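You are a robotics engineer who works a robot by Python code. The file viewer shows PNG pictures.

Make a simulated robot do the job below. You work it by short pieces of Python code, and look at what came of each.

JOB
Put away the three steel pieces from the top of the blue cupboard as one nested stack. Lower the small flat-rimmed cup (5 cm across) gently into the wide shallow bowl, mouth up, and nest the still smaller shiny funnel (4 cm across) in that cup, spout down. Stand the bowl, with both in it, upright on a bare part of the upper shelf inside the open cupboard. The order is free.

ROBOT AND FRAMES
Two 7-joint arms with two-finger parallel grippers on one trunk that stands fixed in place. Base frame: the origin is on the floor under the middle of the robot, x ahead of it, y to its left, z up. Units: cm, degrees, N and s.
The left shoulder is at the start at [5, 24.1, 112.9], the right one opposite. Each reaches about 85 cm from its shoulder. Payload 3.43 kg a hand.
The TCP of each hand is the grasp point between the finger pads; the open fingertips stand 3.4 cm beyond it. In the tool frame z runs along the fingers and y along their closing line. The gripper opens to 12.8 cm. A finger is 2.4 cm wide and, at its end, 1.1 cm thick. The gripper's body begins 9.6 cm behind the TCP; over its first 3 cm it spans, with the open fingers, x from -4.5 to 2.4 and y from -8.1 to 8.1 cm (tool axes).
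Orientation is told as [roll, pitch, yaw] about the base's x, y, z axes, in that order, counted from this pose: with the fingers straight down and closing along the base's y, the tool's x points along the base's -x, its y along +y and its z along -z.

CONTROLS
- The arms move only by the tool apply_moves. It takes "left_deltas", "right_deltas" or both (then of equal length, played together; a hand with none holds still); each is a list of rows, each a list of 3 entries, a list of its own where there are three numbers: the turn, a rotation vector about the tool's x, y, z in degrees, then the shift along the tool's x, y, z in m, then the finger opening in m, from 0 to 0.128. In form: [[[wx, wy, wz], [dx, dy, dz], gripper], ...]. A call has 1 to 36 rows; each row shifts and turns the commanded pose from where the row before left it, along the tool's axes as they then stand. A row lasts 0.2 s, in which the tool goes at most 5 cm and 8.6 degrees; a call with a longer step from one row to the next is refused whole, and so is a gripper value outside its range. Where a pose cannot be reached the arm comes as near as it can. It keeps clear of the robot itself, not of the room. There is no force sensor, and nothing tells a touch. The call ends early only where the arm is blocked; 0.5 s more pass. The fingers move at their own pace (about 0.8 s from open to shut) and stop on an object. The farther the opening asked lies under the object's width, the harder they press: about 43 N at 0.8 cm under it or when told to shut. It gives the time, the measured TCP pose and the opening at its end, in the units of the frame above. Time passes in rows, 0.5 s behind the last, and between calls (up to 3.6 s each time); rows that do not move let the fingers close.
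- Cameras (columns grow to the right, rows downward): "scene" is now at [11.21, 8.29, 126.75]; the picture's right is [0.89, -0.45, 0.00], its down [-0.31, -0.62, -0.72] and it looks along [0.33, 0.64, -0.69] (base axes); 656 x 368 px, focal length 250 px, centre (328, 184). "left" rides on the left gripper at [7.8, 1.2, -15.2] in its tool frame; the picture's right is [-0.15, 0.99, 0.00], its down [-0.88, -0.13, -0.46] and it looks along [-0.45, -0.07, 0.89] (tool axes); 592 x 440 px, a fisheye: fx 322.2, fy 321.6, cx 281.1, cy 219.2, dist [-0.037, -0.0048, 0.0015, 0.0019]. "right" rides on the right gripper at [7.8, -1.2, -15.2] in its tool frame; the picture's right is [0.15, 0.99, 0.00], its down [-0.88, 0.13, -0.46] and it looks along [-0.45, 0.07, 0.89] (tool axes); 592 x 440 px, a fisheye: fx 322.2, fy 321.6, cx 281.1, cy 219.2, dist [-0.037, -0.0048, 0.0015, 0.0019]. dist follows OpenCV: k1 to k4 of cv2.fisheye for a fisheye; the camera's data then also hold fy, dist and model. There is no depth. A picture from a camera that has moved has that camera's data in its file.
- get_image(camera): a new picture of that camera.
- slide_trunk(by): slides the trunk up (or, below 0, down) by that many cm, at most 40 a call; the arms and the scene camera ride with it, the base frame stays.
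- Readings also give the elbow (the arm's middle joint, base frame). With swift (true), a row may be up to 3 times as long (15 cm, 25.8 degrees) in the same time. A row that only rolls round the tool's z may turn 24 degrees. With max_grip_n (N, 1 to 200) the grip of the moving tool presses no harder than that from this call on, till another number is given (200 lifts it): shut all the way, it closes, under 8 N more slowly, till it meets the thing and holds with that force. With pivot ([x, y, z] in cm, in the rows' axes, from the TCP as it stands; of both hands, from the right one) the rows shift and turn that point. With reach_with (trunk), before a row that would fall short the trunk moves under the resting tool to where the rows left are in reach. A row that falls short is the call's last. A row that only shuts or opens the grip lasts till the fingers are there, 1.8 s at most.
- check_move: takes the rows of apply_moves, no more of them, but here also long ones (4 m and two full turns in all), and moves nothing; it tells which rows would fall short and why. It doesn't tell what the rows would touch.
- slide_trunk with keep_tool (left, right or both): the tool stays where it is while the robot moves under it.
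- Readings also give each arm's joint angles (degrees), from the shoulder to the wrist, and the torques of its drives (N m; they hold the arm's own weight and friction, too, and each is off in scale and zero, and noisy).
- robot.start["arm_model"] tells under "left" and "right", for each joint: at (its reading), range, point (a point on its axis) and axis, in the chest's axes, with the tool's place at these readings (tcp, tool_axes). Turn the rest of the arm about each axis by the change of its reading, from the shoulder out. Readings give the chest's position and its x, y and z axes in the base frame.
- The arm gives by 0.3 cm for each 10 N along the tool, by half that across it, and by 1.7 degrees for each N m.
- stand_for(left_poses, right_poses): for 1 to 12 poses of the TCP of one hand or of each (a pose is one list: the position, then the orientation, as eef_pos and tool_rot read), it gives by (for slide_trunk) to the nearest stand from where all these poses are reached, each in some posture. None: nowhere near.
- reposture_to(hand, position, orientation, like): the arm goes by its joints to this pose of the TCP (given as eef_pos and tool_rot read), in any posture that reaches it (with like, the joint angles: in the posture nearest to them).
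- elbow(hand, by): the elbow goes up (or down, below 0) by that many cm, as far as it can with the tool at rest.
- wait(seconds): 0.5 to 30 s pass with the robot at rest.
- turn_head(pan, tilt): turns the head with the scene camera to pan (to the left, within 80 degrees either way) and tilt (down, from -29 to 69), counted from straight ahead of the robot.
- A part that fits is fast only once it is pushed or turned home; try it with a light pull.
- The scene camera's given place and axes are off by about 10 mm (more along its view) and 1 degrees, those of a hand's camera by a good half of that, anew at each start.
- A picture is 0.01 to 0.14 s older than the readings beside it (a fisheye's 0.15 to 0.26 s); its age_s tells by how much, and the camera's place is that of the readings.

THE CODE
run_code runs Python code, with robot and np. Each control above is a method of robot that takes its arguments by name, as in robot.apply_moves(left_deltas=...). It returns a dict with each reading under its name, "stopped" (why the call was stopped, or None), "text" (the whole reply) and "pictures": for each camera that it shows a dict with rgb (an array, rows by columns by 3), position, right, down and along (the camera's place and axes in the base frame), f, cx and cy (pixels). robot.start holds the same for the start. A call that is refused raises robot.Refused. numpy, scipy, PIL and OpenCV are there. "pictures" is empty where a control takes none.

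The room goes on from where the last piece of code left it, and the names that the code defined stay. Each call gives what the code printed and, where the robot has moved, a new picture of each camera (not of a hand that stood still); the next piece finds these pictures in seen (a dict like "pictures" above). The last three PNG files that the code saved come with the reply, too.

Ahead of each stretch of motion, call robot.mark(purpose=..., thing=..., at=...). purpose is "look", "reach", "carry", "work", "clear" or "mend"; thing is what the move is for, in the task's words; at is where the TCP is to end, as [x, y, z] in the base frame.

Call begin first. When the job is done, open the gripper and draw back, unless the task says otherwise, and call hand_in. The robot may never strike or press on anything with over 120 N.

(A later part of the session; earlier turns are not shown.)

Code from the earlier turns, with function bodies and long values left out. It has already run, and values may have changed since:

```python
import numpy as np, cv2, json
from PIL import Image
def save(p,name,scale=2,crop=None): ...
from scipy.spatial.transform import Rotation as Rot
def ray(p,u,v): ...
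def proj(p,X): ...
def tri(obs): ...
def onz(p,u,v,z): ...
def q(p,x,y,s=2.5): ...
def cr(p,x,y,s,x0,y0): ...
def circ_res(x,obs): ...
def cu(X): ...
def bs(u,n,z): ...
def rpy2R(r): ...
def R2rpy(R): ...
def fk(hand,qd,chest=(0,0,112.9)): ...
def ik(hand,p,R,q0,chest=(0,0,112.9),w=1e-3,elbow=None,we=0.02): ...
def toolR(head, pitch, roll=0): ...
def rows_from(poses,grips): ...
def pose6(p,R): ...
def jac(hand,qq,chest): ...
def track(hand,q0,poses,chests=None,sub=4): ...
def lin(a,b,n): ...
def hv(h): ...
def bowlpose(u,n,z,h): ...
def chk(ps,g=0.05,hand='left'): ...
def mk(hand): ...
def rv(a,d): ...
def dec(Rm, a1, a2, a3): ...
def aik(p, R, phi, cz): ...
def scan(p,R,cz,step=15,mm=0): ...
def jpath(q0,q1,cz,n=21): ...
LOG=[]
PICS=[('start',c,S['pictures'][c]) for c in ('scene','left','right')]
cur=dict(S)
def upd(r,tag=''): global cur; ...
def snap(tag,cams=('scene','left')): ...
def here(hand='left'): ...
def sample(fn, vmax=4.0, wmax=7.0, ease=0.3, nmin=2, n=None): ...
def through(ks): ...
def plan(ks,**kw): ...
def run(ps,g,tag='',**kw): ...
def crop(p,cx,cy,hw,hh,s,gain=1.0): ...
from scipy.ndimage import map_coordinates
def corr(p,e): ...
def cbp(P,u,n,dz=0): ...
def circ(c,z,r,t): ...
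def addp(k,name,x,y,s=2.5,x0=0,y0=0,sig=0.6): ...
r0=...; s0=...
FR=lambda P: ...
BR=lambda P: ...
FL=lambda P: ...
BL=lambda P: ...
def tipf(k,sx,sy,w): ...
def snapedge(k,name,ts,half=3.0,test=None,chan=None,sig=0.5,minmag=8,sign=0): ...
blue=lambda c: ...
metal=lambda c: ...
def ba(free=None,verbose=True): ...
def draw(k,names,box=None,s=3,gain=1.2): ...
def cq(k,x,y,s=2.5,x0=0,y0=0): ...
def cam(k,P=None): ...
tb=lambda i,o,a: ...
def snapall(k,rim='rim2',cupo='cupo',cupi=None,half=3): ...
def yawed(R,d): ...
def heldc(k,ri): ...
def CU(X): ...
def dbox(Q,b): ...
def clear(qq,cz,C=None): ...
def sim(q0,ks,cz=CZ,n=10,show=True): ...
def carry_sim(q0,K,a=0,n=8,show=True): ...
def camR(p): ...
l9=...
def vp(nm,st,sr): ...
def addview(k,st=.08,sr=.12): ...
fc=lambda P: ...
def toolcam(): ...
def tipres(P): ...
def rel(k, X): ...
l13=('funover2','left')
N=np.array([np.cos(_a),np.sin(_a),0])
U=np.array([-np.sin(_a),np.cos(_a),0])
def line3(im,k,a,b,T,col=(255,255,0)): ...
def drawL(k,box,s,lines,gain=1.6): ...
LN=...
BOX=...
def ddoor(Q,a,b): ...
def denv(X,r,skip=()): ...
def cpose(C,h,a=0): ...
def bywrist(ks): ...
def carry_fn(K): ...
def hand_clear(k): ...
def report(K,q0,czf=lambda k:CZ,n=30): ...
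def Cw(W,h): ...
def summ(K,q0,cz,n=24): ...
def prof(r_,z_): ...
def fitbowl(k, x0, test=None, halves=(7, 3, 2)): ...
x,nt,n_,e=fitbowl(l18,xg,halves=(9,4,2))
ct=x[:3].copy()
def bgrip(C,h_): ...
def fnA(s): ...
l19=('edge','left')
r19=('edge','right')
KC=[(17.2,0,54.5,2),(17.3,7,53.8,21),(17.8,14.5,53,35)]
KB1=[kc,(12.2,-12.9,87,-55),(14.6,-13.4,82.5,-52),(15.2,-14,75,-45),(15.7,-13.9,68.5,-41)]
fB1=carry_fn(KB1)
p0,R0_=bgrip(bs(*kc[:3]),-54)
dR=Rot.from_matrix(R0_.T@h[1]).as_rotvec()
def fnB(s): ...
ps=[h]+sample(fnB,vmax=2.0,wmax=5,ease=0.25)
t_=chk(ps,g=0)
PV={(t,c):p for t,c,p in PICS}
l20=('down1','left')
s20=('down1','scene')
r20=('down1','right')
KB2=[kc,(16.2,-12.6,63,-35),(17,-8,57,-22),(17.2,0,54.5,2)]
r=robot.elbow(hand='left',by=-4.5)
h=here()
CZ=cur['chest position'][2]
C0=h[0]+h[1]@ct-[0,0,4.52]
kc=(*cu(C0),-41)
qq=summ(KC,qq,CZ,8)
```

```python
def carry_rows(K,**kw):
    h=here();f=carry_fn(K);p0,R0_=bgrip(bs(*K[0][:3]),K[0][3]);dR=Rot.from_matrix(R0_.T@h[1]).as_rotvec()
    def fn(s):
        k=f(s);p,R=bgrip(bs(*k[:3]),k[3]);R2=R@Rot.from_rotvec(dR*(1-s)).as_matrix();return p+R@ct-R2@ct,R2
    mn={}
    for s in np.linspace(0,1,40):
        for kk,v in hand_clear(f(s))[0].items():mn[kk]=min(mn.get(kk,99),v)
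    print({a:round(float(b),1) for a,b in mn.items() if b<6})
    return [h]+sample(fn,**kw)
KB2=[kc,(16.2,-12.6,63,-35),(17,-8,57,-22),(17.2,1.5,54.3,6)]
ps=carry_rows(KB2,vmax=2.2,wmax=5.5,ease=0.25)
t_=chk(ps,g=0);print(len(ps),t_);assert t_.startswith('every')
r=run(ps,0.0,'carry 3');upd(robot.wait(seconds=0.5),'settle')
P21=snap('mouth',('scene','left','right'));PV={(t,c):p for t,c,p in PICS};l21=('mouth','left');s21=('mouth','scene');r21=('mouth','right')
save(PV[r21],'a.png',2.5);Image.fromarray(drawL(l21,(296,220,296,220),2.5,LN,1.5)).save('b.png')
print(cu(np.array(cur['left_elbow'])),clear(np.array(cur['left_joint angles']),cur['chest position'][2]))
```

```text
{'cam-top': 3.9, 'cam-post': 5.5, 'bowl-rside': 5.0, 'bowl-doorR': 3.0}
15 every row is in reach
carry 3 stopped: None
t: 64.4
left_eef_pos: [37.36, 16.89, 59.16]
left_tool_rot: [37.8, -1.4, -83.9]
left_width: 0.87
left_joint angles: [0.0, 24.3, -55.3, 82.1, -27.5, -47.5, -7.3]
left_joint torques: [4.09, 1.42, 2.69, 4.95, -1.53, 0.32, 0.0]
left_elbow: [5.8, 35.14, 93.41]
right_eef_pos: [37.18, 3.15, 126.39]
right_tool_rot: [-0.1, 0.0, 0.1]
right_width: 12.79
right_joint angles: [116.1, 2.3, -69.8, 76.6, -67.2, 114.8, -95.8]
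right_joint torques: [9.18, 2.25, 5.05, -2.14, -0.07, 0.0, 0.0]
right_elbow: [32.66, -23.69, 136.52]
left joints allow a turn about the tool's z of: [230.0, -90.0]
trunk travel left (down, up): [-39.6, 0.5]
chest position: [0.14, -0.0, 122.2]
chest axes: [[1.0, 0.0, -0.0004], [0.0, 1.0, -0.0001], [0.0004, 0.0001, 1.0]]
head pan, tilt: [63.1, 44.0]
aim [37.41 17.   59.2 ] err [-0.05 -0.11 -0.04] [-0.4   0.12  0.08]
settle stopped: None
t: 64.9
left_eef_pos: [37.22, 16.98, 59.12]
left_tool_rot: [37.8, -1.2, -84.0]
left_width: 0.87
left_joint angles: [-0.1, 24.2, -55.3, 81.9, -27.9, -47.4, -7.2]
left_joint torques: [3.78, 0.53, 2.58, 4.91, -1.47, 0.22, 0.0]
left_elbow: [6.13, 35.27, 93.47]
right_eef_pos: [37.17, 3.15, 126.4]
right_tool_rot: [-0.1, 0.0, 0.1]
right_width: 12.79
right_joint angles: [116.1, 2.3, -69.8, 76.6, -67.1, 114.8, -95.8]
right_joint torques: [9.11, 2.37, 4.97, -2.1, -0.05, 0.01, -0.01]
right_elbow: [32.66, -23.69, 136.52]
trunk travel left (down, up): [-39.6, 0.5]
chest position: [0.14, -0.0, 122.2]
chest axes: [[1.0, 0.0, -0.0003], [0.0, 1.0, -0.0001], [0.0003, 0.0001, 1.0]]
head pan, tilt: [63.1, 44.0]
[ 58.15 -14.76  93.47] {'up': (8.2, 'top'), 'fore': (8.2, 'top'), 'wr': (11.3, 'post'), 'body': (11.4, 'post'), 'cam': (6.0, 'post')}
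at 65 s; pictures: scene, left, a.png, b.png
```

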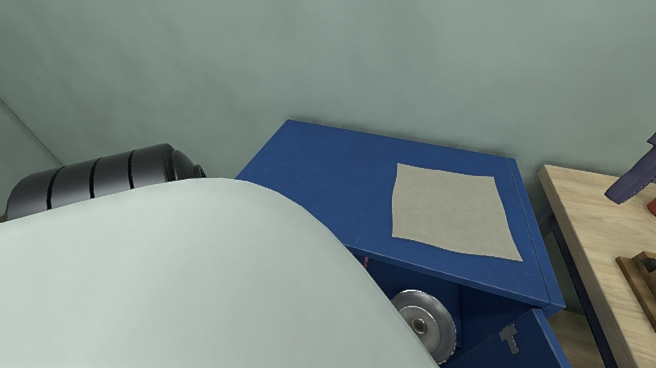

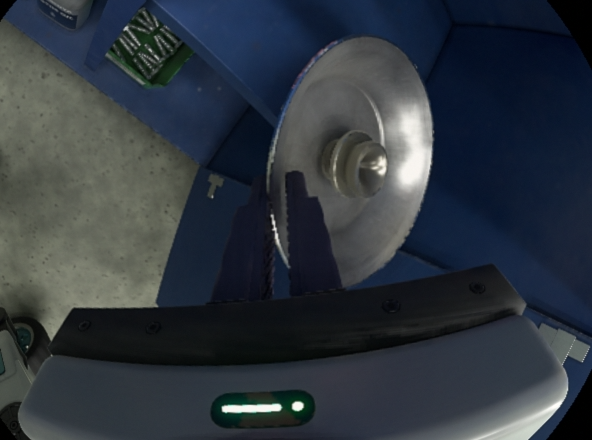

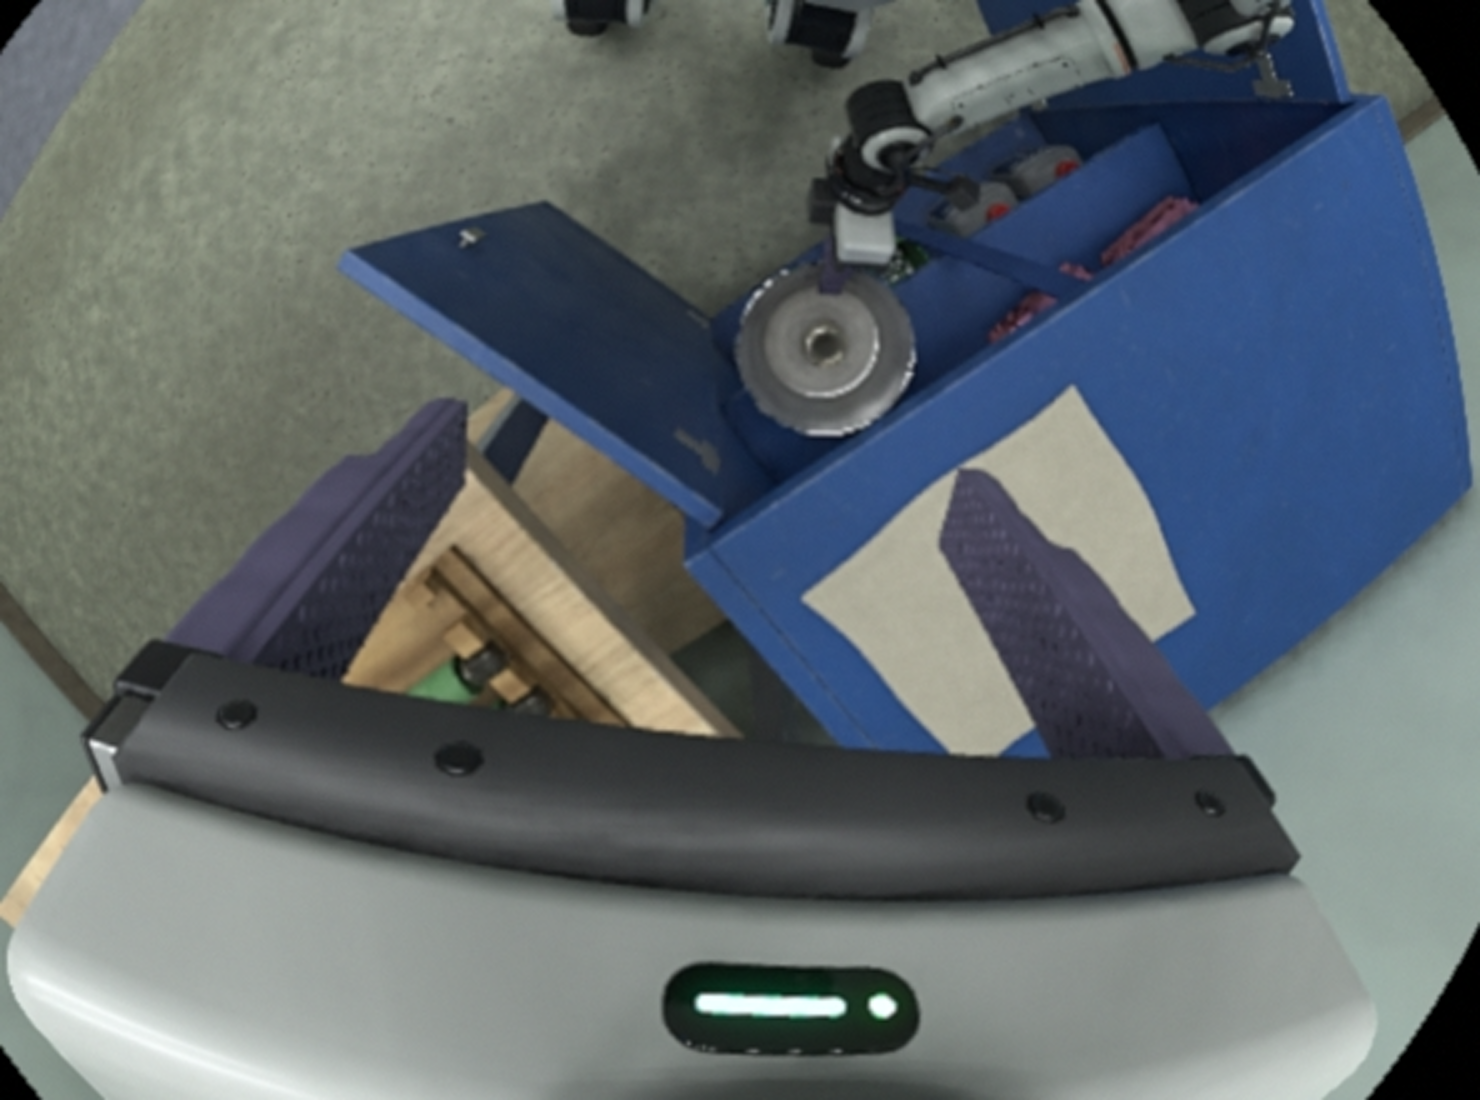

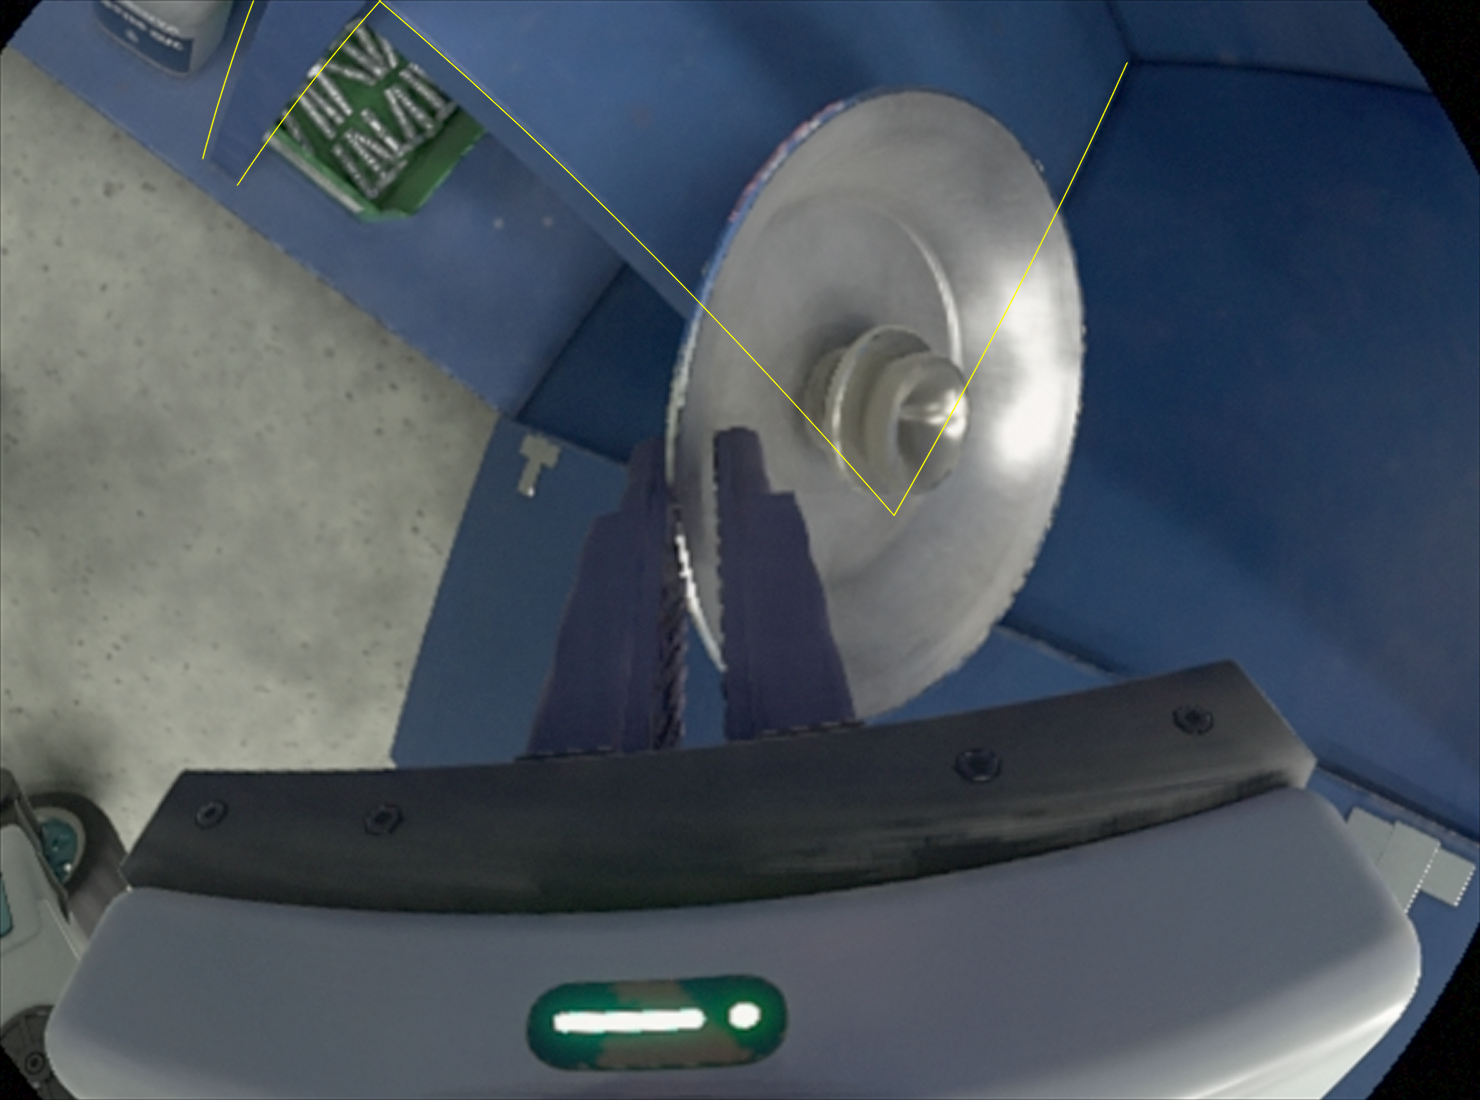

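```python
for k in (l20,l21,s21,r21,l19,r19,s20): addview(k)
def lineprof(k,a,b,ts,half=7,w=8):
    # brightness across a straight line, averaged along it
    c=cam(k);A_=bs(*a);B_=bs(*b);X=A_+(B_-A_)*np.array(ts)[:,None];uv=proj(c,X);tg=proj(c,X+(B_-A_)*1e-3)-uv;tg/=np.linalg.norm(tg,axis=1)[:,None]
    nr=np.stack([tg[:,1],-tg[:,0]],1);g=PV[k]['rgb'].astype(float).mean(2);ds=np.arange(-half,half+.01,.5)
    pr=np.array([map_coordinates(g,(a_+ds[:,None]*n_)[:,::-1].T,order=1) for a_,n_ in zip(uv,nr)]).mean(0)
    sens=[float((((proj(c,X+d)-uv)*nr).sum(1)).mean().round(2)) for d in (U,N,np.array([0,0,1.]))]
    print(k,'px per cm of u,n,z',sens);print('  ',' '.join('%g:%.0f'%(d,p) for d,p in zip(ds,pr)))
lineprof(l21,[15,3,47.5],[33,3,47.5],np.linspace(0.15,1,40),half=14)
lineprof(l20,[4,3,47.5],[30,3,47.5],np.linspace(0,1,40),half=8)
lineprof(l21,[2.3,28,47.5],[2.3,42,47.5],np.linspace(0,1,40))
lineprof(s0,[2.3,4,47.5],[2.3,28,47.5],np.linspace(0,1,40),half=5)
lineprof(s0,[4,3,47.5],[20,3,47.5],np.linspace(0,1,40),half=7)
lineprof(r0,[2.3,4,47.5],[2.3,14,47.5],np.linspace(0,1,30),half=5)
lineprof(r0,[4,3,47.5],[22,3,47.5],np.linspace(0,1,30),half=5)
lineprof(l13,[1.9,30,89.6],[1.9,42,89.6],np.linspace(0,1,30),half=6)
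lineprof(l9,[1.9,15,89.6],[1.9,42,89.6],np.linspace(0,1,30),half=6)
Image.fromarray(crop(PV[l21],300,70,170,70,4.5,1.8)).save('a.png')
```

```text
('mouth', 'left') px per cm of u,n,z [0.03, -10.5, -4.74]
   -14:58 -13.5:57 -13:58 -12.5:58 -12:58 -11.5:58 -11:58 -10.5:58 -10:58 -9.5:58 -9:58 -8.5:57 -8:57 -7.5:57 -7:57 -6.5:56 -6:56 -5.5:56 -5:56 -4.5:56 -4:56 -3.5:56 -3:56 -2.5:58 -2:60 -1.5:61 -1:60 -0.5:57 0:54 0.5:51 1:49 1.5:49 2:49 2.5:49 3:49 3.5:49 4:49 4.5:49 5:49 5.5:49 6:49 6.5:49 7:49 7.5:49 8:49 8.5:47 9:45 9.5:42 10:40 10.5:37 11:36 11.5:34 12:33 12.5:33 13:33 13.5:34 14:35
('down1', 'left') px per cm of u,n,z [0.04, -6.73, -1.83]
   -8:57 -7.5:57 -7:57 -6.5:57 -6:57 -5.5:57 -5:57 -4.5:57 -4:57 -3.5:57 -3:57 -2.5:57 -2:58 -1.5:58 -1:58 -0.5:55 0:51 0.5:48 1:47 1.5:47 2:47 2.5:46 3:44 3.5:40 4:34 4.5:31 5:30 5.5:29 6:29 6.5:29 7:29 7.5:29 8:29
('mouth', 'left') px per cm of u,n,z [3.53, 0.0, -4.69]
   -7:16 -6.5:16 -6:15 -5.5:15 -5:14 -4.5:14 -4:13 -3.5:12 -3:11 -2.5:11 -2:11 -1.5:13 -1:16 -0.5:19 0:21 0.5:22 1:23 1.5:24 2:25 2.5:26 3:27 3.5:27 4:28 4.5:28 5:29 5.5:29 6:30 6.5:30 7:30
('start', 'scene') px per cm of u,n,z [3.34, -0.0, -1.39]
   -5:21 -4.5:21 -4:20 -3.5:20 -3:19 -2.5:18 -2:17 -1.5:16 -1:14 -0.5:13 0:15 0.5:18 1:21 1.5:22 2:23 2.5:23 3:25 3.5:26 4:28 4.5:29 5:30
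('start', 'scene') px per cm of u,n,z [0.0, -3.44, -1.45]
   -7:50 -6.5:50 -6:50 -5.5:50 -5:51 -4.5:51 -4:51 -3.5:51 -3:51 -2.5:51 -2:51 -1.5:52 -1:54 -0.5:56 0:52 0.5:45 1:42 1.5:41 2:42 2.5:41 3:36 3.5:27 4:21 4.5:20 5:20 5.5:20 6:20 6.5:21 7:21
('start', 'right') px per cm of u,n,z [3.46, -0.0, -0.64]
   -5:38 -4.5:38 -4:37 -3.5:37 -3:36 -2.5:35 -2:34 -1.5:32 -1:31 -0.5:31 0:31 0.5:33 1:35 1.5:36 2:37 2.5:38 3:38 3.5:39 4:39 4.5:40 5:41
('start', 'right') px per cm of u,n,z [-0.0, -3.49, -1.03]
   -5:64 -4.5:64 -4:64 -3.5:64 -3:64 -2.5:64 -2:65 -1.5:65 -1:64 -0.5:63 0:60 0.5:57 1:54 1.5:51 2:48 2.5:46 3:44 3.5:43 4:43 4.5:44 5:44
('funover2', 'left') px per cm of u,n,z [2.67, 0.04, -4.41]
   -6:67 -5.5:55 -5:43 -4.5:37 -4:37 -3.5:41 -3:50 -2.5:64 -2:77 -1.5:82 -1:83 -0.5:83 0:83 0.5:83 1:83 1.5:83 2:85 2.5:87 3:87 3.5:84 4:83 4.5:83 5:82 5.5:82 6:82
('fun1', 'left') px per cm of u,n,z [5.18, 0.04, -5.14]
   -6:85 -5.5:85 -5:85 -4.5:85 -4:85 -3.5:85 -3:85 -2.5:85 -2:85 -1.5:85 -1:85 -0.5:87 0:90 0.5:92 1:89 1.5:83 2:78 2.5:78 3:82 3.5:85 4:86 4.5:85 5:85 5.5:85 6:85
at 65 s; pictures: a.png
```

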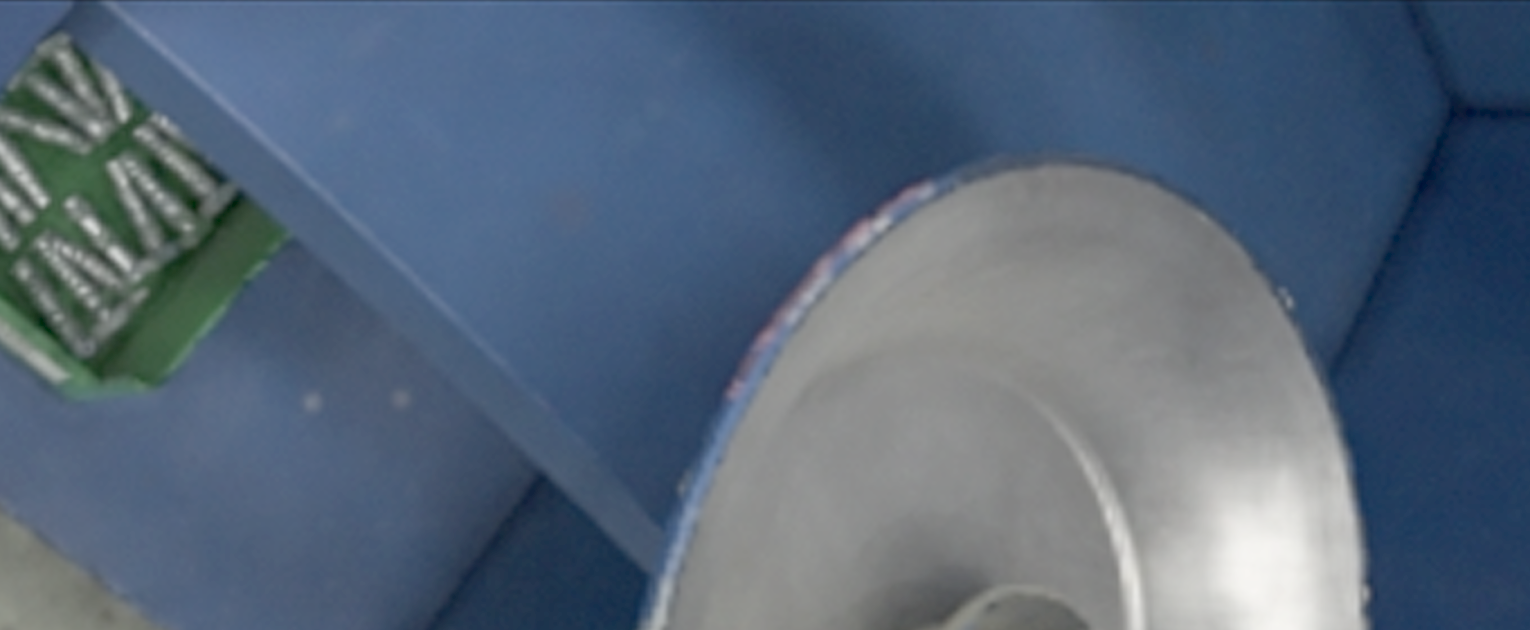

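```python
BOX['shelf']=([0,2.8,45],[75,45,47.85])
h=here();CZ=cur['chest position'][2];C0=h[0]+h[1]@ct-[0,0,4.52];kc=(*cu(C0),6);print(np.round(kc,1))
KD=[kc,(17.5,8,52.2,19),(17.8,13.5,50.3,28),(17.8,15,49.4,30)]
qq=summ(KD,cur['left_joint angles'],CZ,10);summ([KD[-1],(17.8,15,47.6,30)],qq,CZ,3)
ps=carry_rows(KD,vmax=2.0,wmax=5,ease=0.3)
t_=chk(ps+[bgrip(bs(17.8,15,47.5),30)],g=0);print(len(ps),t_);assert t_.startswith('every')
robot.mark(purpose='carry',thing='wide shallow bowl',at=[float(v) for v in bgrip(bs(17.8,15,47.85),30)[0]])
r=run(ps,0.0,'carry 4');upd(robot.wait(seconds=0.5),'settle')
P22=snap('inside',('scene','left','right'));PV={(t,c):p for t,c,p in PICS};l22=('inside','left');s22=('inside','scene');r22=('inside','right')
LN=[([2.3,3,47.85],[72.7,3,47.85]),([2.3,3,47.85],[2.3,44,47.85]),([36,2,4],[36,2,87])]
Image.fromarray(drawL(l22,(296,220,296,220),2.5,LN,1.5)).save('b.png');Image.fromarray(drawL(s22,(430,300,90,68),7,LN,1.5)).save('a.png')
print(cu(np.array(cur['left_elbow'])),clear(np.array(cur['left_joint angles']),cur['chest position'][2]))
```

```text
[17.3  1.4 54.2  6. ]
    [ 17   8 -46  43 -29 -42   7] E [ 46. -14.  93.] err 0.0 margin (30.8, 2) {'up-top': 7.7, 'fore-top': 5.7}
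    [ 20   4 -47  32 -34 -37  13] E [ 43. -15.  93.] err 0.0 margin (27.2, 2) {'up-top': 7.8, 'fore-top': 5.8}
{'cam-post': 2.6, 'bowl-rside': 5.1, 'bowl-shelf': 1.5, 'bowl-pink': 5.4, 'bowl-doorR': 3.5}
10 every row is in reach
carry 4 stopped: None
t: 67.2
left_eef_pos: [47.59, 23.25, 54.46]
left_tool_rot: [38.0, -1.3, -59.8]
left_width: 0.87
left_joint angles: [16.3, 7.5, -45.4, 43.3, -29.9, -42.0, 6.8]
left_joint torques: [7.01, 0.23, 1.52, 4.29, -1.2, -0.32, -0.08]
left_elbow: [15.07, 26.88, 92.98]
right_eef_pos: [37.17, 3.15, 126.4]
right_tool_rot: [-0.1, 0.0, 0.1]
right_width: 12.79
right_joint angles: [116.1, 2.3, -69.8, 76.6, -67.2, 114.8, -95.8]
right_joint torques: [9.0, 2.38, 4.96, -2.18, -0.06, -0.02, -0.02]
right_elbow: [32.66, -23.69, 136.52]
left joints allow a turn about the tool's z of: [230.0, -130.0]
trunk travel left (down, up): [-39.6, 0.5]
chest position: [0.14, 0.01, 122.2]
chest axes: [[1.0, 0.0, -0.0003], [0.0, 1.0, -0.0002], [0.0003, 0.0002, 1.0]]
head pan, tilt: [63.1, 44.0]
aim [47.65 23.31 54.3 ] err [-0.06 -0.06  0.16] [-0.23 -0.17  0.18]
settle stopped: None
t: 67.7
left_eef_pos: [47.62, 23.24, 54.43]
left_tool_rot: [37.8, -1.1, -59.8]
left_width: 0.87
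left_joint angles: [16.5, 7.4, -45.4, 43.0, -29.6, -42.1, 6.4]
left_joint torques: [7.18, -0.71, 1.6, 4.23, -1.38, -0.19, -0.03]
left_elbow: [15.26, 26.68, 93.33]
right_eef_pos: [37.18, 3.15, 126.39]
right_tool_rot: [-0.1, 0.0, 0.1]
right_width: 12.79
right_joint angles: [116.1, 2.3, -69.8, 76.6, -67.1, 114.8, -95.8]
right_joint torques: [9.18, 2.36, 5.03, -2.08, -0.05, -0.01, -0.01]
right_elbow: [32.66, -23.69, 136.52]
trunk travel left (down, up): [-39.6, 0.5]
chest position: [0.14, 0.01, 122.2]
chest axes: [[1.0, 0.0, -0.0003], [0.0, 1.0, -0.0002], [0.0003, 0.0002, 1.0]]
head pan, tilt: [63.1, 44.0]
[ 45.62 -14.38  93.33] {'up': (7.8, 'top'), 'fore': (5.8, 'top'), 'wr': (8.4, 'post'), 'body': (11.1, 'post'), 'cam': (2.7, 'post')}
at 68 s; pictures: scene, left, b.png, a.png
```

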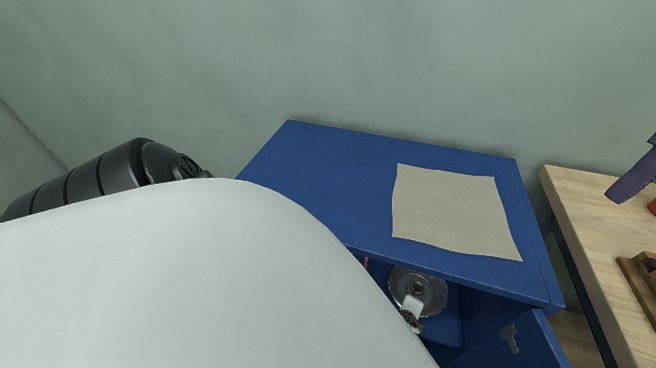

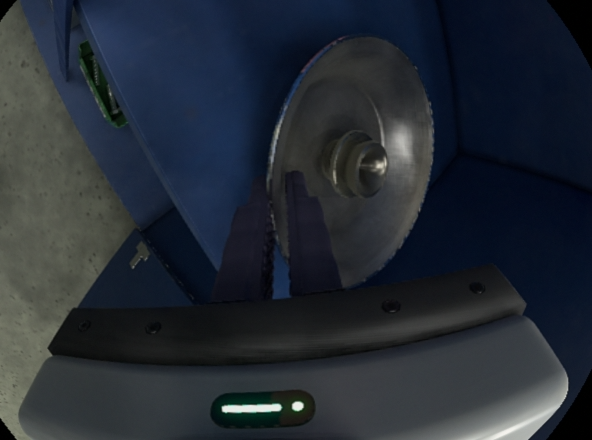

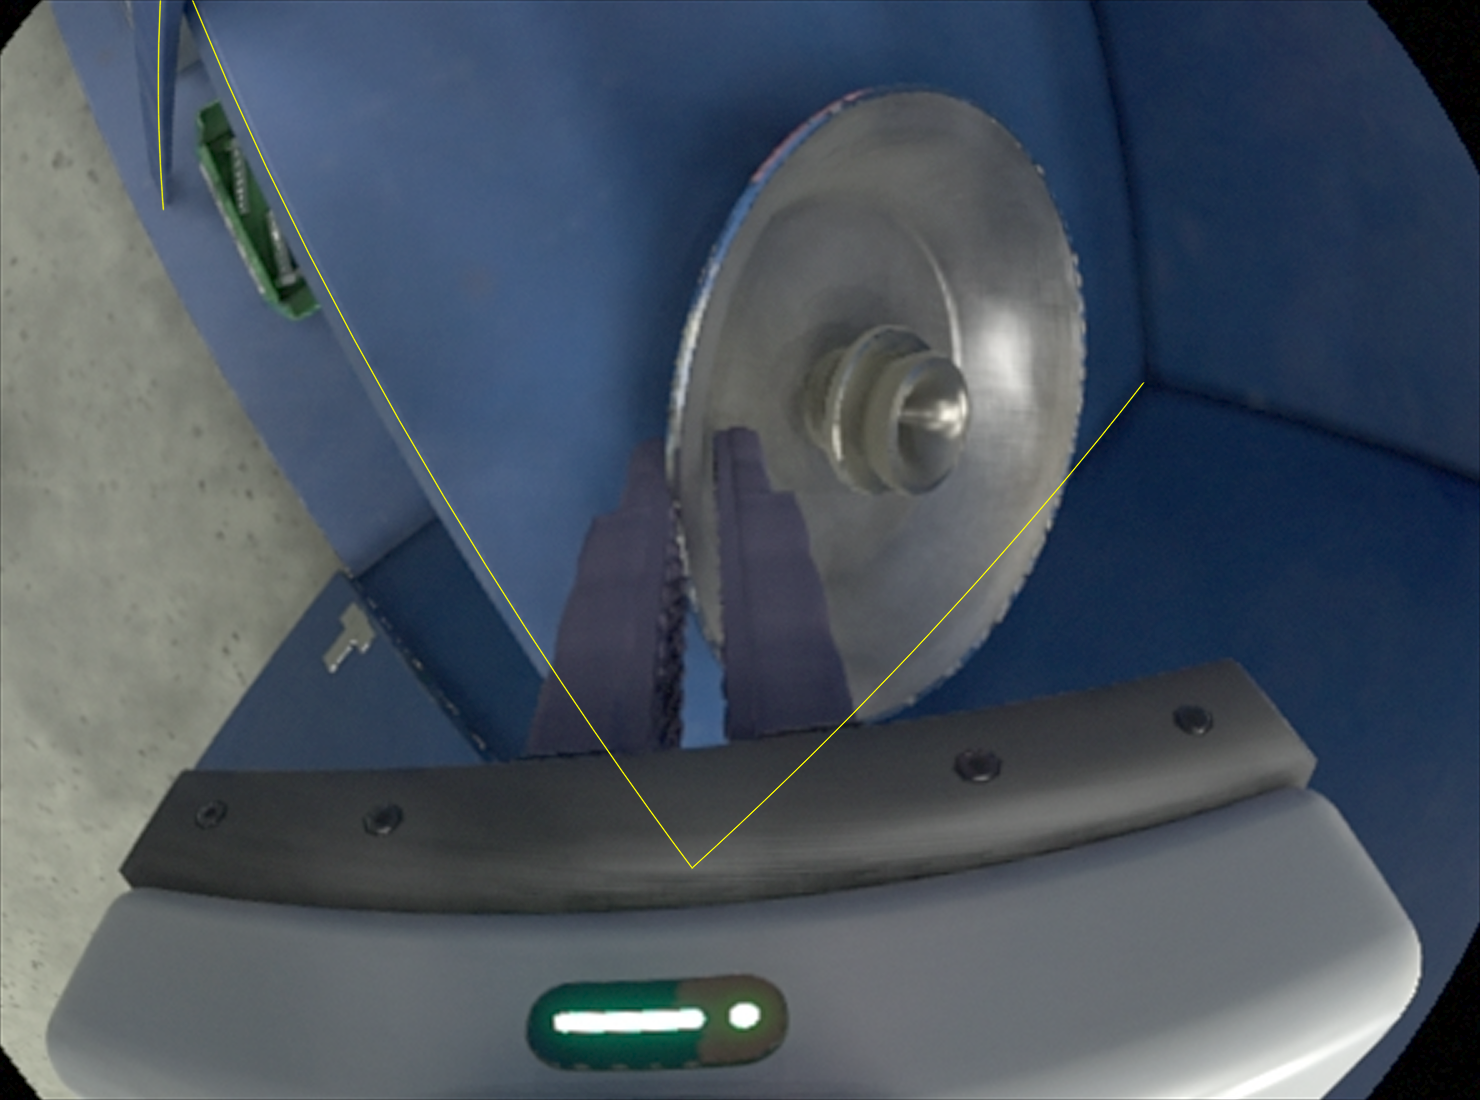

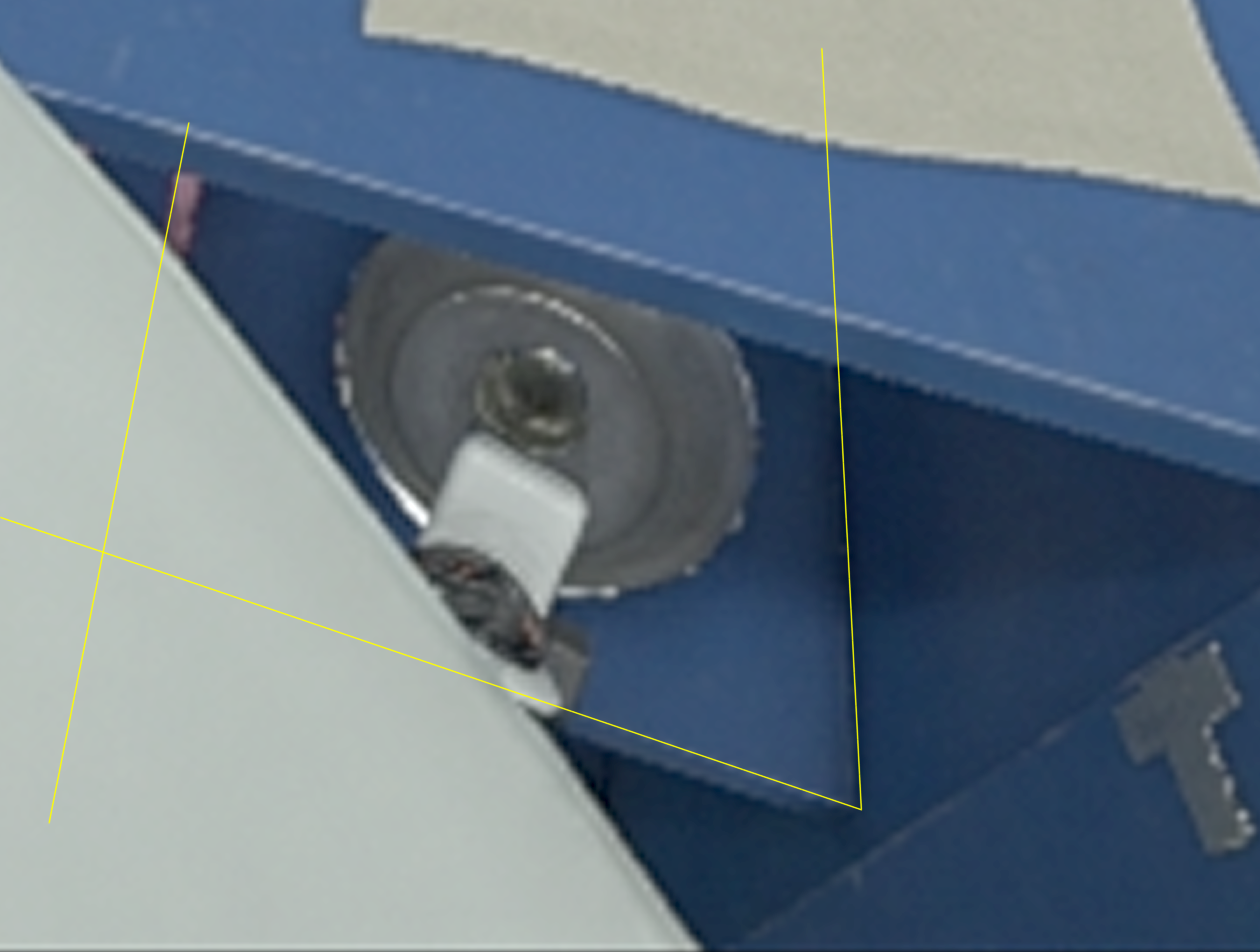

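```python
addview(l22)
lineprof(l22,[2.3,34,47.85],[2.3,42,47.85],np.linspace(0,1,30),half=6)
lineprof(l22,[14,3,47.85],[32,3,47.85],np.linspace(0,1,40),half=8)
print('back corner',*[(lambda X,e:(cu(X),e))(*tri(o)) for o in ([cq(l21,1133,62),cq(l22,1150,382)],)])
h=here();xx,nt2,n_,e=fitbowl(l22,x,test=lambda i,o:o[2]>o[0]*1.5 and i[1]>=i[2]-8,halves=(4,2));print(xx,n_,e,'normal',h[1]@nt2,h[1]@nt)
C0=h[0]+h[1]@ct-[0,0,4.52];print(cu(C0))
```

```text
('inside', 'left') px per cm of u,n,z [3.7, 0.01, -5.3]
   -6:13 -5.5:13 -5:12 -4.5:12 -4:12 -3.5:11 -3:11 -2.5:10 -2:10 -1.5:9 -1:10 -0.5:11 0:13 0.5:16 1:18 1.5:19 2:19 2.5:19 3:20 3.5:21 4:22 4.5:24 5:27 5.5:29 6:31
('inside', 'left') px per cm of u,n,z [-0.06, -15.05, -2.69]
   -8:55 -7.5:55 -7:55 -6.5:55 -6:56 -5.5:56 -5:56 -4.5:56 -4:56 -3.5:57 -3:58 -2.5:59 -2:61 -1.5:62 -1:61 -0.5:59 0:57 0.5:57 1:57 1.5:58 2:59 2.5:59 3:59 3.5:60 4:59 4.5:57 5:53 5.5:47 6:41 6.5:37 7:35 7.5:35 8:35
back corner (array([ 7.85, 35.28, 52.07]), [0.04, 0.04])
[-0.32  7.1   6.52  0.99 -2.79] 59 0.7491690756822634 normal [-0.01 -0.    1.  ] [0. 0. 1.]
[17.8  14.93 49.51]
at 68 s; pictures: none, as the robot has not moved
```

```python
h=here();dz=47.78-49.51
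ps=[h]+[(h[0]+[0,0,dz*s],h[1]) for s in (.12,.33,.54,.7,.82,.92,1.0)]
r=run(ps,0.0,'set down');upd(robot.wait(seconds=0.5),'settle')
P23=snap('set',('scene','left'));PV={(t,c):p for t,c,p in PICS};l23=('set','left');s23=('set','scene')
h=here();print(cu(h[0]+h[1]@ct-[0,0,4.52]),h[1]@nt)
Image.fromarray(np.hstack([crop(PV[l22],330,165,110,140,3.5,1.6),crop(PV[l23],330,165,110,140,3.5,1.6)])).save('a.png')
```

```text
set down stopped: None
t: 69.6
left_eef_pos: [47.77, 23.24, 52.69]
left_tool_rot: [38.0, -0.9, -59.8]
left_width: 0.87
left_joint angles: [19.6, 3.6, -46.3, 31.7, -34.5, -37.2, 12.8]
left_joint torques: [7.66, -1.49, 0.99, 3.31, -1.08, -0.54, -0.02]
left_elbow: [16.62, 24.55, 93.61]
right_eef_pos: [37.17, 3.15, 126.4]
right_tool_rot: [-0.1, 0.0, 0.1]
right_width: 12.79
right_joint angles: [116.1, 2.3, -69.8, 76.6, -67.2, 114.8, -95.8]
right_joint torques: [9.16, 2.29, 4.96, -2.0, -0.06, -0.01, -0.01]
right_elbow: [32.66, -23.69, 136.52]
left joints allow a turn about the tool's z of: [210.0, -170.0]
trunk travel left (down, up): [-39.6, 0.5]
chest position: [0.13, -0.0, 122.21]
chest axes: [[1.0, 0.0, -0.0002], [0.0, 1.0, -0.0001], [0.0002, 0.0001, 1.0]]
head pan, tilt: [63.1, 44.0]
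aim [47.62 23.24 52.7 ] err [ 0.15  0.   -0.01] [ 0.27 -0.07  0.  ]
settle stopped: None
t: 70.1
left_eef_pos: [47.78, 23.24, 52.69]
left_tool_rot: [38.0, -0.9, -59.8]
left_width: 0.87
left_joint angles: [19.6, 3.6, -46.3, 31.7, -34.4, -37.2, 12.7]
left_joint torques: [7.19, -0.72, 1.07, 3.52, -1.0, -0.36, -0.04]
left_elbow: [16.62, 24.55, 93.61]
right_eef_pos: [37.17, 3.14, 126.4]
right_tool_rot: [-0.1, 0.0, 0.1]
right_width: 12.79
right_joint angles: [116.1, 2.3, -69.8, 76.6, -67.1, 114.8, -95.8]
right_joint torques: [9.25, 2.43, 5.03, -2.09, -0.07, 0.0, 0.0]
right_elbow: [32.66, -23.69, 136.52]
trunk travel left (down, up): [-39.6, 0.5]
chest position: [0.13, -0.0, 122.2]
chest axes: [[1.0, 0.0, -0.0003], [0.0, 1.0, -0.0001], [0.0003, 0.0001, 1.0]]
head pan, tilt: [63.1, 44.0]
[17.69 15.05 47.8 ] [ 0. -0.  1.]
at 70 s; pictures: scene, left, a.png
```

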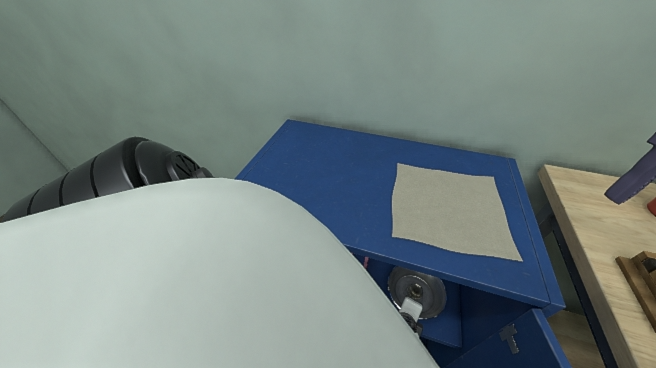

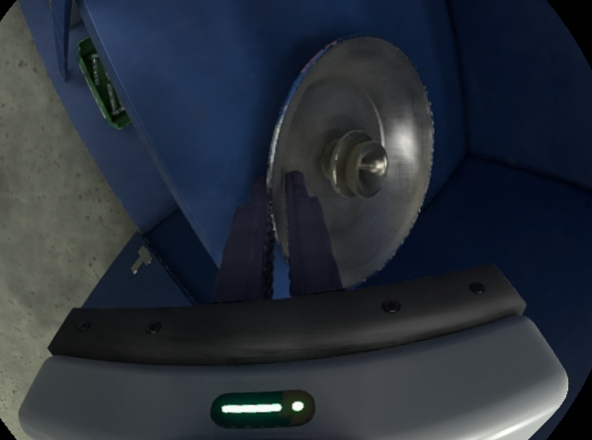

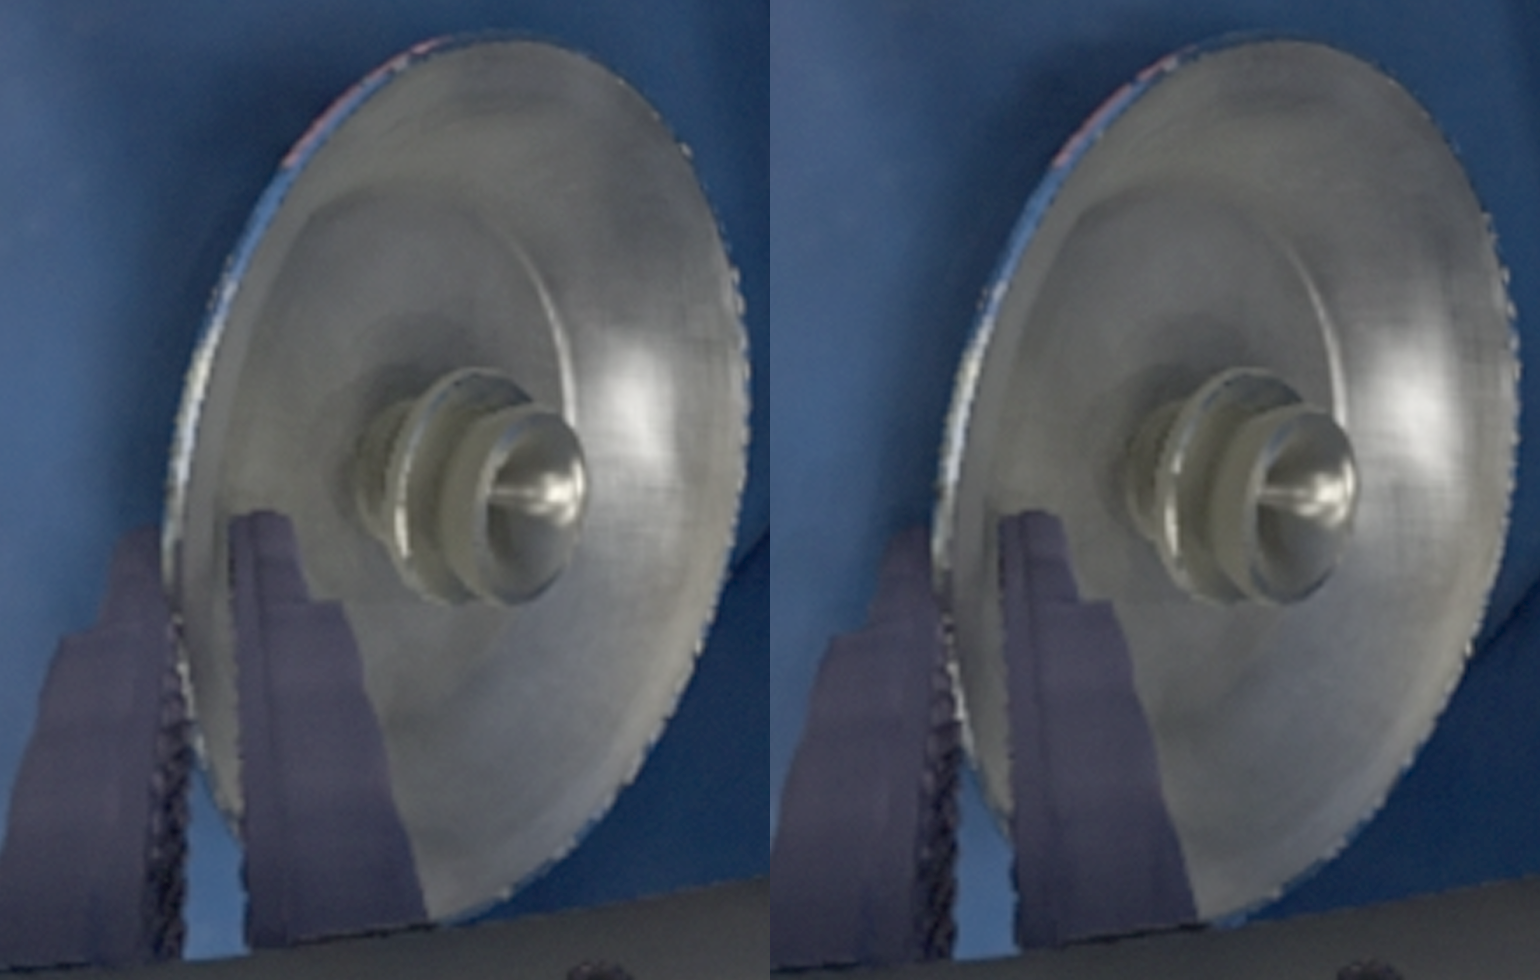

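```python
def tq_model():
    rows=[];prev=None;sg=np.zeros(7);held=0
    for tag,rd in LOG:
        qq=np.array(rd['left_joint angles'])
        if prev is not None:
            d=qq-prev;sg=np.where(np.abs(d)>0.7,np.sign(d),sg)
        prev=qq
        if tag=='lift bowl':held=1
        xx,R,P,A=fk('left',qq,rd['chest position']);g=np.array([0,0,-1.])
        f={j:[A[j]@np.cross(R[:,i],g) for i in range(3)]+[A[j]@np.cross(P[5]-P[j],g)/100,held*A[j]@np.cross(xx+R@ct-P[j],g)/100,1,sg[j]] for j in (3,4,5)}
        rows.append((tag,f,rd['left_joint torques'],held))
    return rows
def tq_report(nlast):
    rows=tq_model();skip=('grip cup','grip funnel','grip bowl','funnel in','cup down')
    for j in (3,4,5):
        tr=[r_ for i,r_ in enumerate(rows[:-nlast]) if r_[0] not in skip and not(r_[0]=='settle' and rows[i-1][0] in skip)]
        X=np.array([r_[1][j] for r_ in tr]);y=np.array([r_[2][j] for r_ in tr]);w=np.linalg.lstsq(X,y,rcond=1e-4)[0]
        print('joint',j+1,'bowl weight N',-w[4].round(2),'rms',np.std(X@w-y).round(2),'last: load share',[round(float(1+(r_[2][j]-np.dot(r_[1][j],w))/(w[4]*r_[1][j][4])),2) for r_ in rows[-nlast-2:]],'arm',round(rows[-1][1][j][4],2))
tq_report(2)
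```

```text
joint 4 bowl weight N 3.15 rms 0.13 last: load share [1.05, 0.99, 0.36, 0.63] arm -0.25
joint 5 bowl weight N 4.35 rms 0.07 last: load share [0.85, 1.11, 0.89, 0.76] arm 0.14
joint 6 bowl weight N 5.5 rms 0.06 last: load share [1.79, 0.59, 1.24, 0.56] arm 0.05
at 70 s; pictures: none, as the robot has not moved
```

```python
h=here()
ps=[h]+[(h[0]+[0,0,-0.3*s],h[1]) for s in (.35,.7,1.0)]
r=run(ps,0.0,'set down 2');upd(robot.wait(seconds=0.5),'settle')
tq_report(4)
h=here();print(cu(h[0]+h[1]@ct-[0,0,4.52]),h[1]@nt)
```

```text
set down 2 stopped: None
t: 70.8
left_eef_pos: [47.78, 23.19, 52.53]
left_tool_rot: [38.5, -1.0, -59.8]
left_width: 0.87
left_joint angles: [20.0, 3.2, -46.5, 30.2, -35.6, -36.5, 14.4]
left_joint torques: [6.2, -1.9, 0.98, 3.11, -0.72, 0.06, -0.09]
left_elbow: [16.97, 24.38, 93.79]
right_eef_pos: [37.12, 3.12, 126.42]
right_tool_rot: [-0.1, 0.0, 0.1]
right_width: 12.79
right_joint angles: [116.1, 2.3, -69.8, 76.6, -67.2, 114.7, -95.8]
right_joint torques: [9.05, 2.42, 4.9, -1.91, -0.07, -0.03, -0.02]
right_elbow: [32.66, -23.69, 136.52]
left joints allow a turn about the tool's z of: [210.0, -160.0]
trunk travel left (down, up): [-39.6, 0.5]
chest position: [-0.19, -0.15, 122.36]
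chest axes: [[1.0, 0.0, 0.0003], [0.0, 1.0, 0.0001], [-0.0003, -0.0001, 1.0]]
head pan, tilt: [63.1, 44.0]
aim [47.78 23.24 52.39] err [ 0.   -0.05  0.14] [ 0.17 -0.48  0.01]
settle stopped: None
t: 71.3
left_eef_pos: [47.78, 23.18, 52.52]
left_tool_rot: [38.5, -1.0, -59.8]
left_width: 0.87
left_joint angles: [20.0, 3.1, -46.5, 30.3, -35.7, -36.6, 14.4]
left_joint torques: [5.55, -2.02, 0.76, 2.81, -0.33, -0.04, -0.15]
left_elbow: [16.97, 24.38, 93.79]
right_eef_pos: [37.13, 3.13, 126.4]
right_tool_rot: [-0.1, 0.0, 0.1]
right_width: 12.79
right_joint angles: [116.1, 2.3, -69.8, 76.7, -67.2, 114.7, -95.8]
right_joint torques: [9.34, 2.37, 5.02, -2.08, -0.04, 0.0, -0.01]
right_elbow: [32.66, -23.69, 136.52]
trunk travel left (down, up): [-39.6, 0.5]
chest position: [-0.18, -0.14, 122.35]
chest axes: [[1.0, 0.0, 0.0002], [0.0, 1.0, 0.0], [-0.0002, 0.0, 1.0]]
head pan, tilt: [63.1, 44.0]
joint 4 bowl weight N 3.15 rms 0.13 last: load share [1.05, 0.99, 0.36, 0.63, 0.18, -0.22] arm -0.25
joint 5 bowl weight N 4.35 rms 0.07 last: load share [0.85, 1.11, 0.89, 0.76, 0.33, -0.32] arm 0.14
joint 6 bowl weight N 5.5 rms 0.06 last: load share [1.79, 0.59, 1.24, 0.56, -1.01, -0.67] arm 0.05
[17.65 15.01 47.71] [-0.01 -0.    1.  ]
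at 71 s; pictures: scene
```

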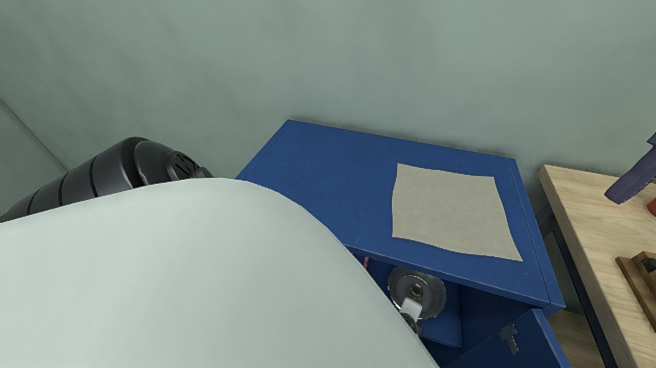

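```python
h=here();CZ=cur['chest position'][2];zt_=h[1][:,2]
f=through([h,(h[0]-5*zt_,h[1]),(h[0]-14*zt_+[-1.0,-1.0,-1.0],h[1])])
tail=sample(f,vmax=1.9,ease=0.3)
back=[float((h[0]-p)@zt_) for p,R in tail]
gs=[float(np.interp(b,[0,5,13],[0.02,0.02,0.085])) for b in back]
o=track('left',cur['left_joint angles'],tail,[CZ]*len(tail))
for a,b,g_ in zip(o,back,gs):print(round(b,1),round(g_,3),np.round(a[0]),{k:v for k,v in clear(a[0],CZ).items() if v[0]<7})
t_=chk([h]+tail,g=0.08);print(t_);assert t_.startswith('every')
assert min(v[0] for a in o for v in clear(a[0],CZ).values())>2.2
robot.mark(purpose='clear',thing='wide shallow bowl',at=[float(v) for v in tail[-1][0]])
r=run([h,h]+tail,[0.02]+gs,'release bowl');upd(robot.wait(seconds=1.0),'settle')
P24=snap('end',('scene','left','right'));PV={(t,c):p for t,c,p in PICS};l24=('end','left');s24=('end','scene');r24=('end','right')
LN=[([2.3,3,47.8],[72.7,3,47.8]),([2.3,3,47.8],[2.3,44,47.8])]
Image.fromarray(drawL(l24,(296,220,296,220),2.5,LN,1.5)).save('b.png');Image.fromarray(drawL(s24,(430,300,90,68),7,LN,1.5)).save('a.png');save(PV[r24],'c.png',2.5)
```

```text
0.7 0.02 [ 18.   5. -46.  35. -34. -39.  12.] {'fore': (6.4, 'top'), 'cam': (2.9, 'post')}
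1.8 0.02 [ 16.   7. -46.  43. -33. -42.   9.] {'fore': (6.7, 'top'), 'cam': (3.0, 'post')}
3.4 0.02 [ 13.   9. -45.  51. -31. -47.   6.] {'cam': (3.3, 'post')}
5.3 0.022 [ 10.  10. -45.  58. -30. -51.   4.] {'cam': (3.9, 'post')}
7.1 0.037 [  7.  12. -45.  64. -29. -54.   3.] {'cam': (4.8, 'post')}
8.9 0.052 [  5.  13. -46.  70. -29. -58.   2.] {'cam': (5.7, 'post')}
10.7 0.067 [  3.  13. -46.  75. -30. -61.   1.] {'cam': (6.9, 'post')}
12.3 0.079 [  1.  14. -46.  79. -30. -63.   1.] {}
13.4 0.085 [  0.  14. -46.  81. -31. -65.   0.] {}
14.1 0.085 [ -0.  14. -47.  83. -31. -66.   0.] {}
every row is in reach
release bowl stopped: None
t: 74.4
left_eef_pos: [39.19, 18.05, 62.58]
left_tool_rot: [38.1, -0.6, -60.0]
left_width: 8.48
left_joint angles: [0.3, 14.7, -47.5, 82.8, -29.7, -66.6, 0.1]
left_joint torques: [3.84, -1.46, 1.24, 4.08, -0.88, -0.1, 0.02]
left_elbow: [6.76, 30.49, 91.98]
right_eef_pos: [37.15, 3.14, 126.41]
right_tool_rot: [-0.1, 0.0, 0.1]
right_width: 12.79
right_joint angles: [116.0, 2.3, -69.8, 76.8, -67.2, 114.7, -95.8]
right_joint torques: [9.36, 2.0, 4.9, -2.08, -0.08, 0.0, -0.01]
right_elbow: [32.66, -23.69, 136.52]
left joints allow a turn about the tool's z of: [240.0, -50.0]
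trunk travel left (down, up): [-39.6, 0.5]
chest position: [-0.03, -0.01, 122.33]
chest axes: [[1.0, 0.0, 0.0], [0.0, 1.0, -0.0001], [0.0, 0.0001, 1.0]]
head pan, tilt: [63.1, 44.0]
aim [39.15 17.96 62.47] err [0.04 0.09 0.11] [ 0.15  0.55 -0.21]
settle stopped: None
t: 75.4
left_eef_pos: [39.22, 18.01, 62.58]
left_tool_rot: [38.0, -0.6, -60.0]
left_width: 8.48
left_joint angles: [0.3, 14.6, -47.5, 82.8, -29.7, -66.6, 0.1]
left_joint torques: [3.49, -1.31, 1.46, 4.31, -0.77, 0.02, -0.03]
left_elbow: [6.58, 30.63, 91.82]
right_eef_pos: [37.14, 3.13, 126.41]
right_tool_rot: [-0.1, 0.0, 0.1]
right_width: 12.79
right_joint angles: [116.0, 2.3, -69.8, 76.8, -67.2, 114.7, -95.8]
right_joint torques: [9.2, 2.21, 4.94, -2.01, -0.06, 0.01, 0.01]
right_elbow: [32.66, -23.69, 136.52]
trunk travel left (down, up): [-39.6, 0.5]
chest position: [-0.03, -0.01, 122.33]
chest axes: [[1.0, 0.0, 0.0], [0.0, 1.0, 0.0], [0.0, 0.0, 1.0]]
head pan, tilt: [63.1, 44.0]
at 75 s; pictures: scene, left, b.png, a.png, c.png
```

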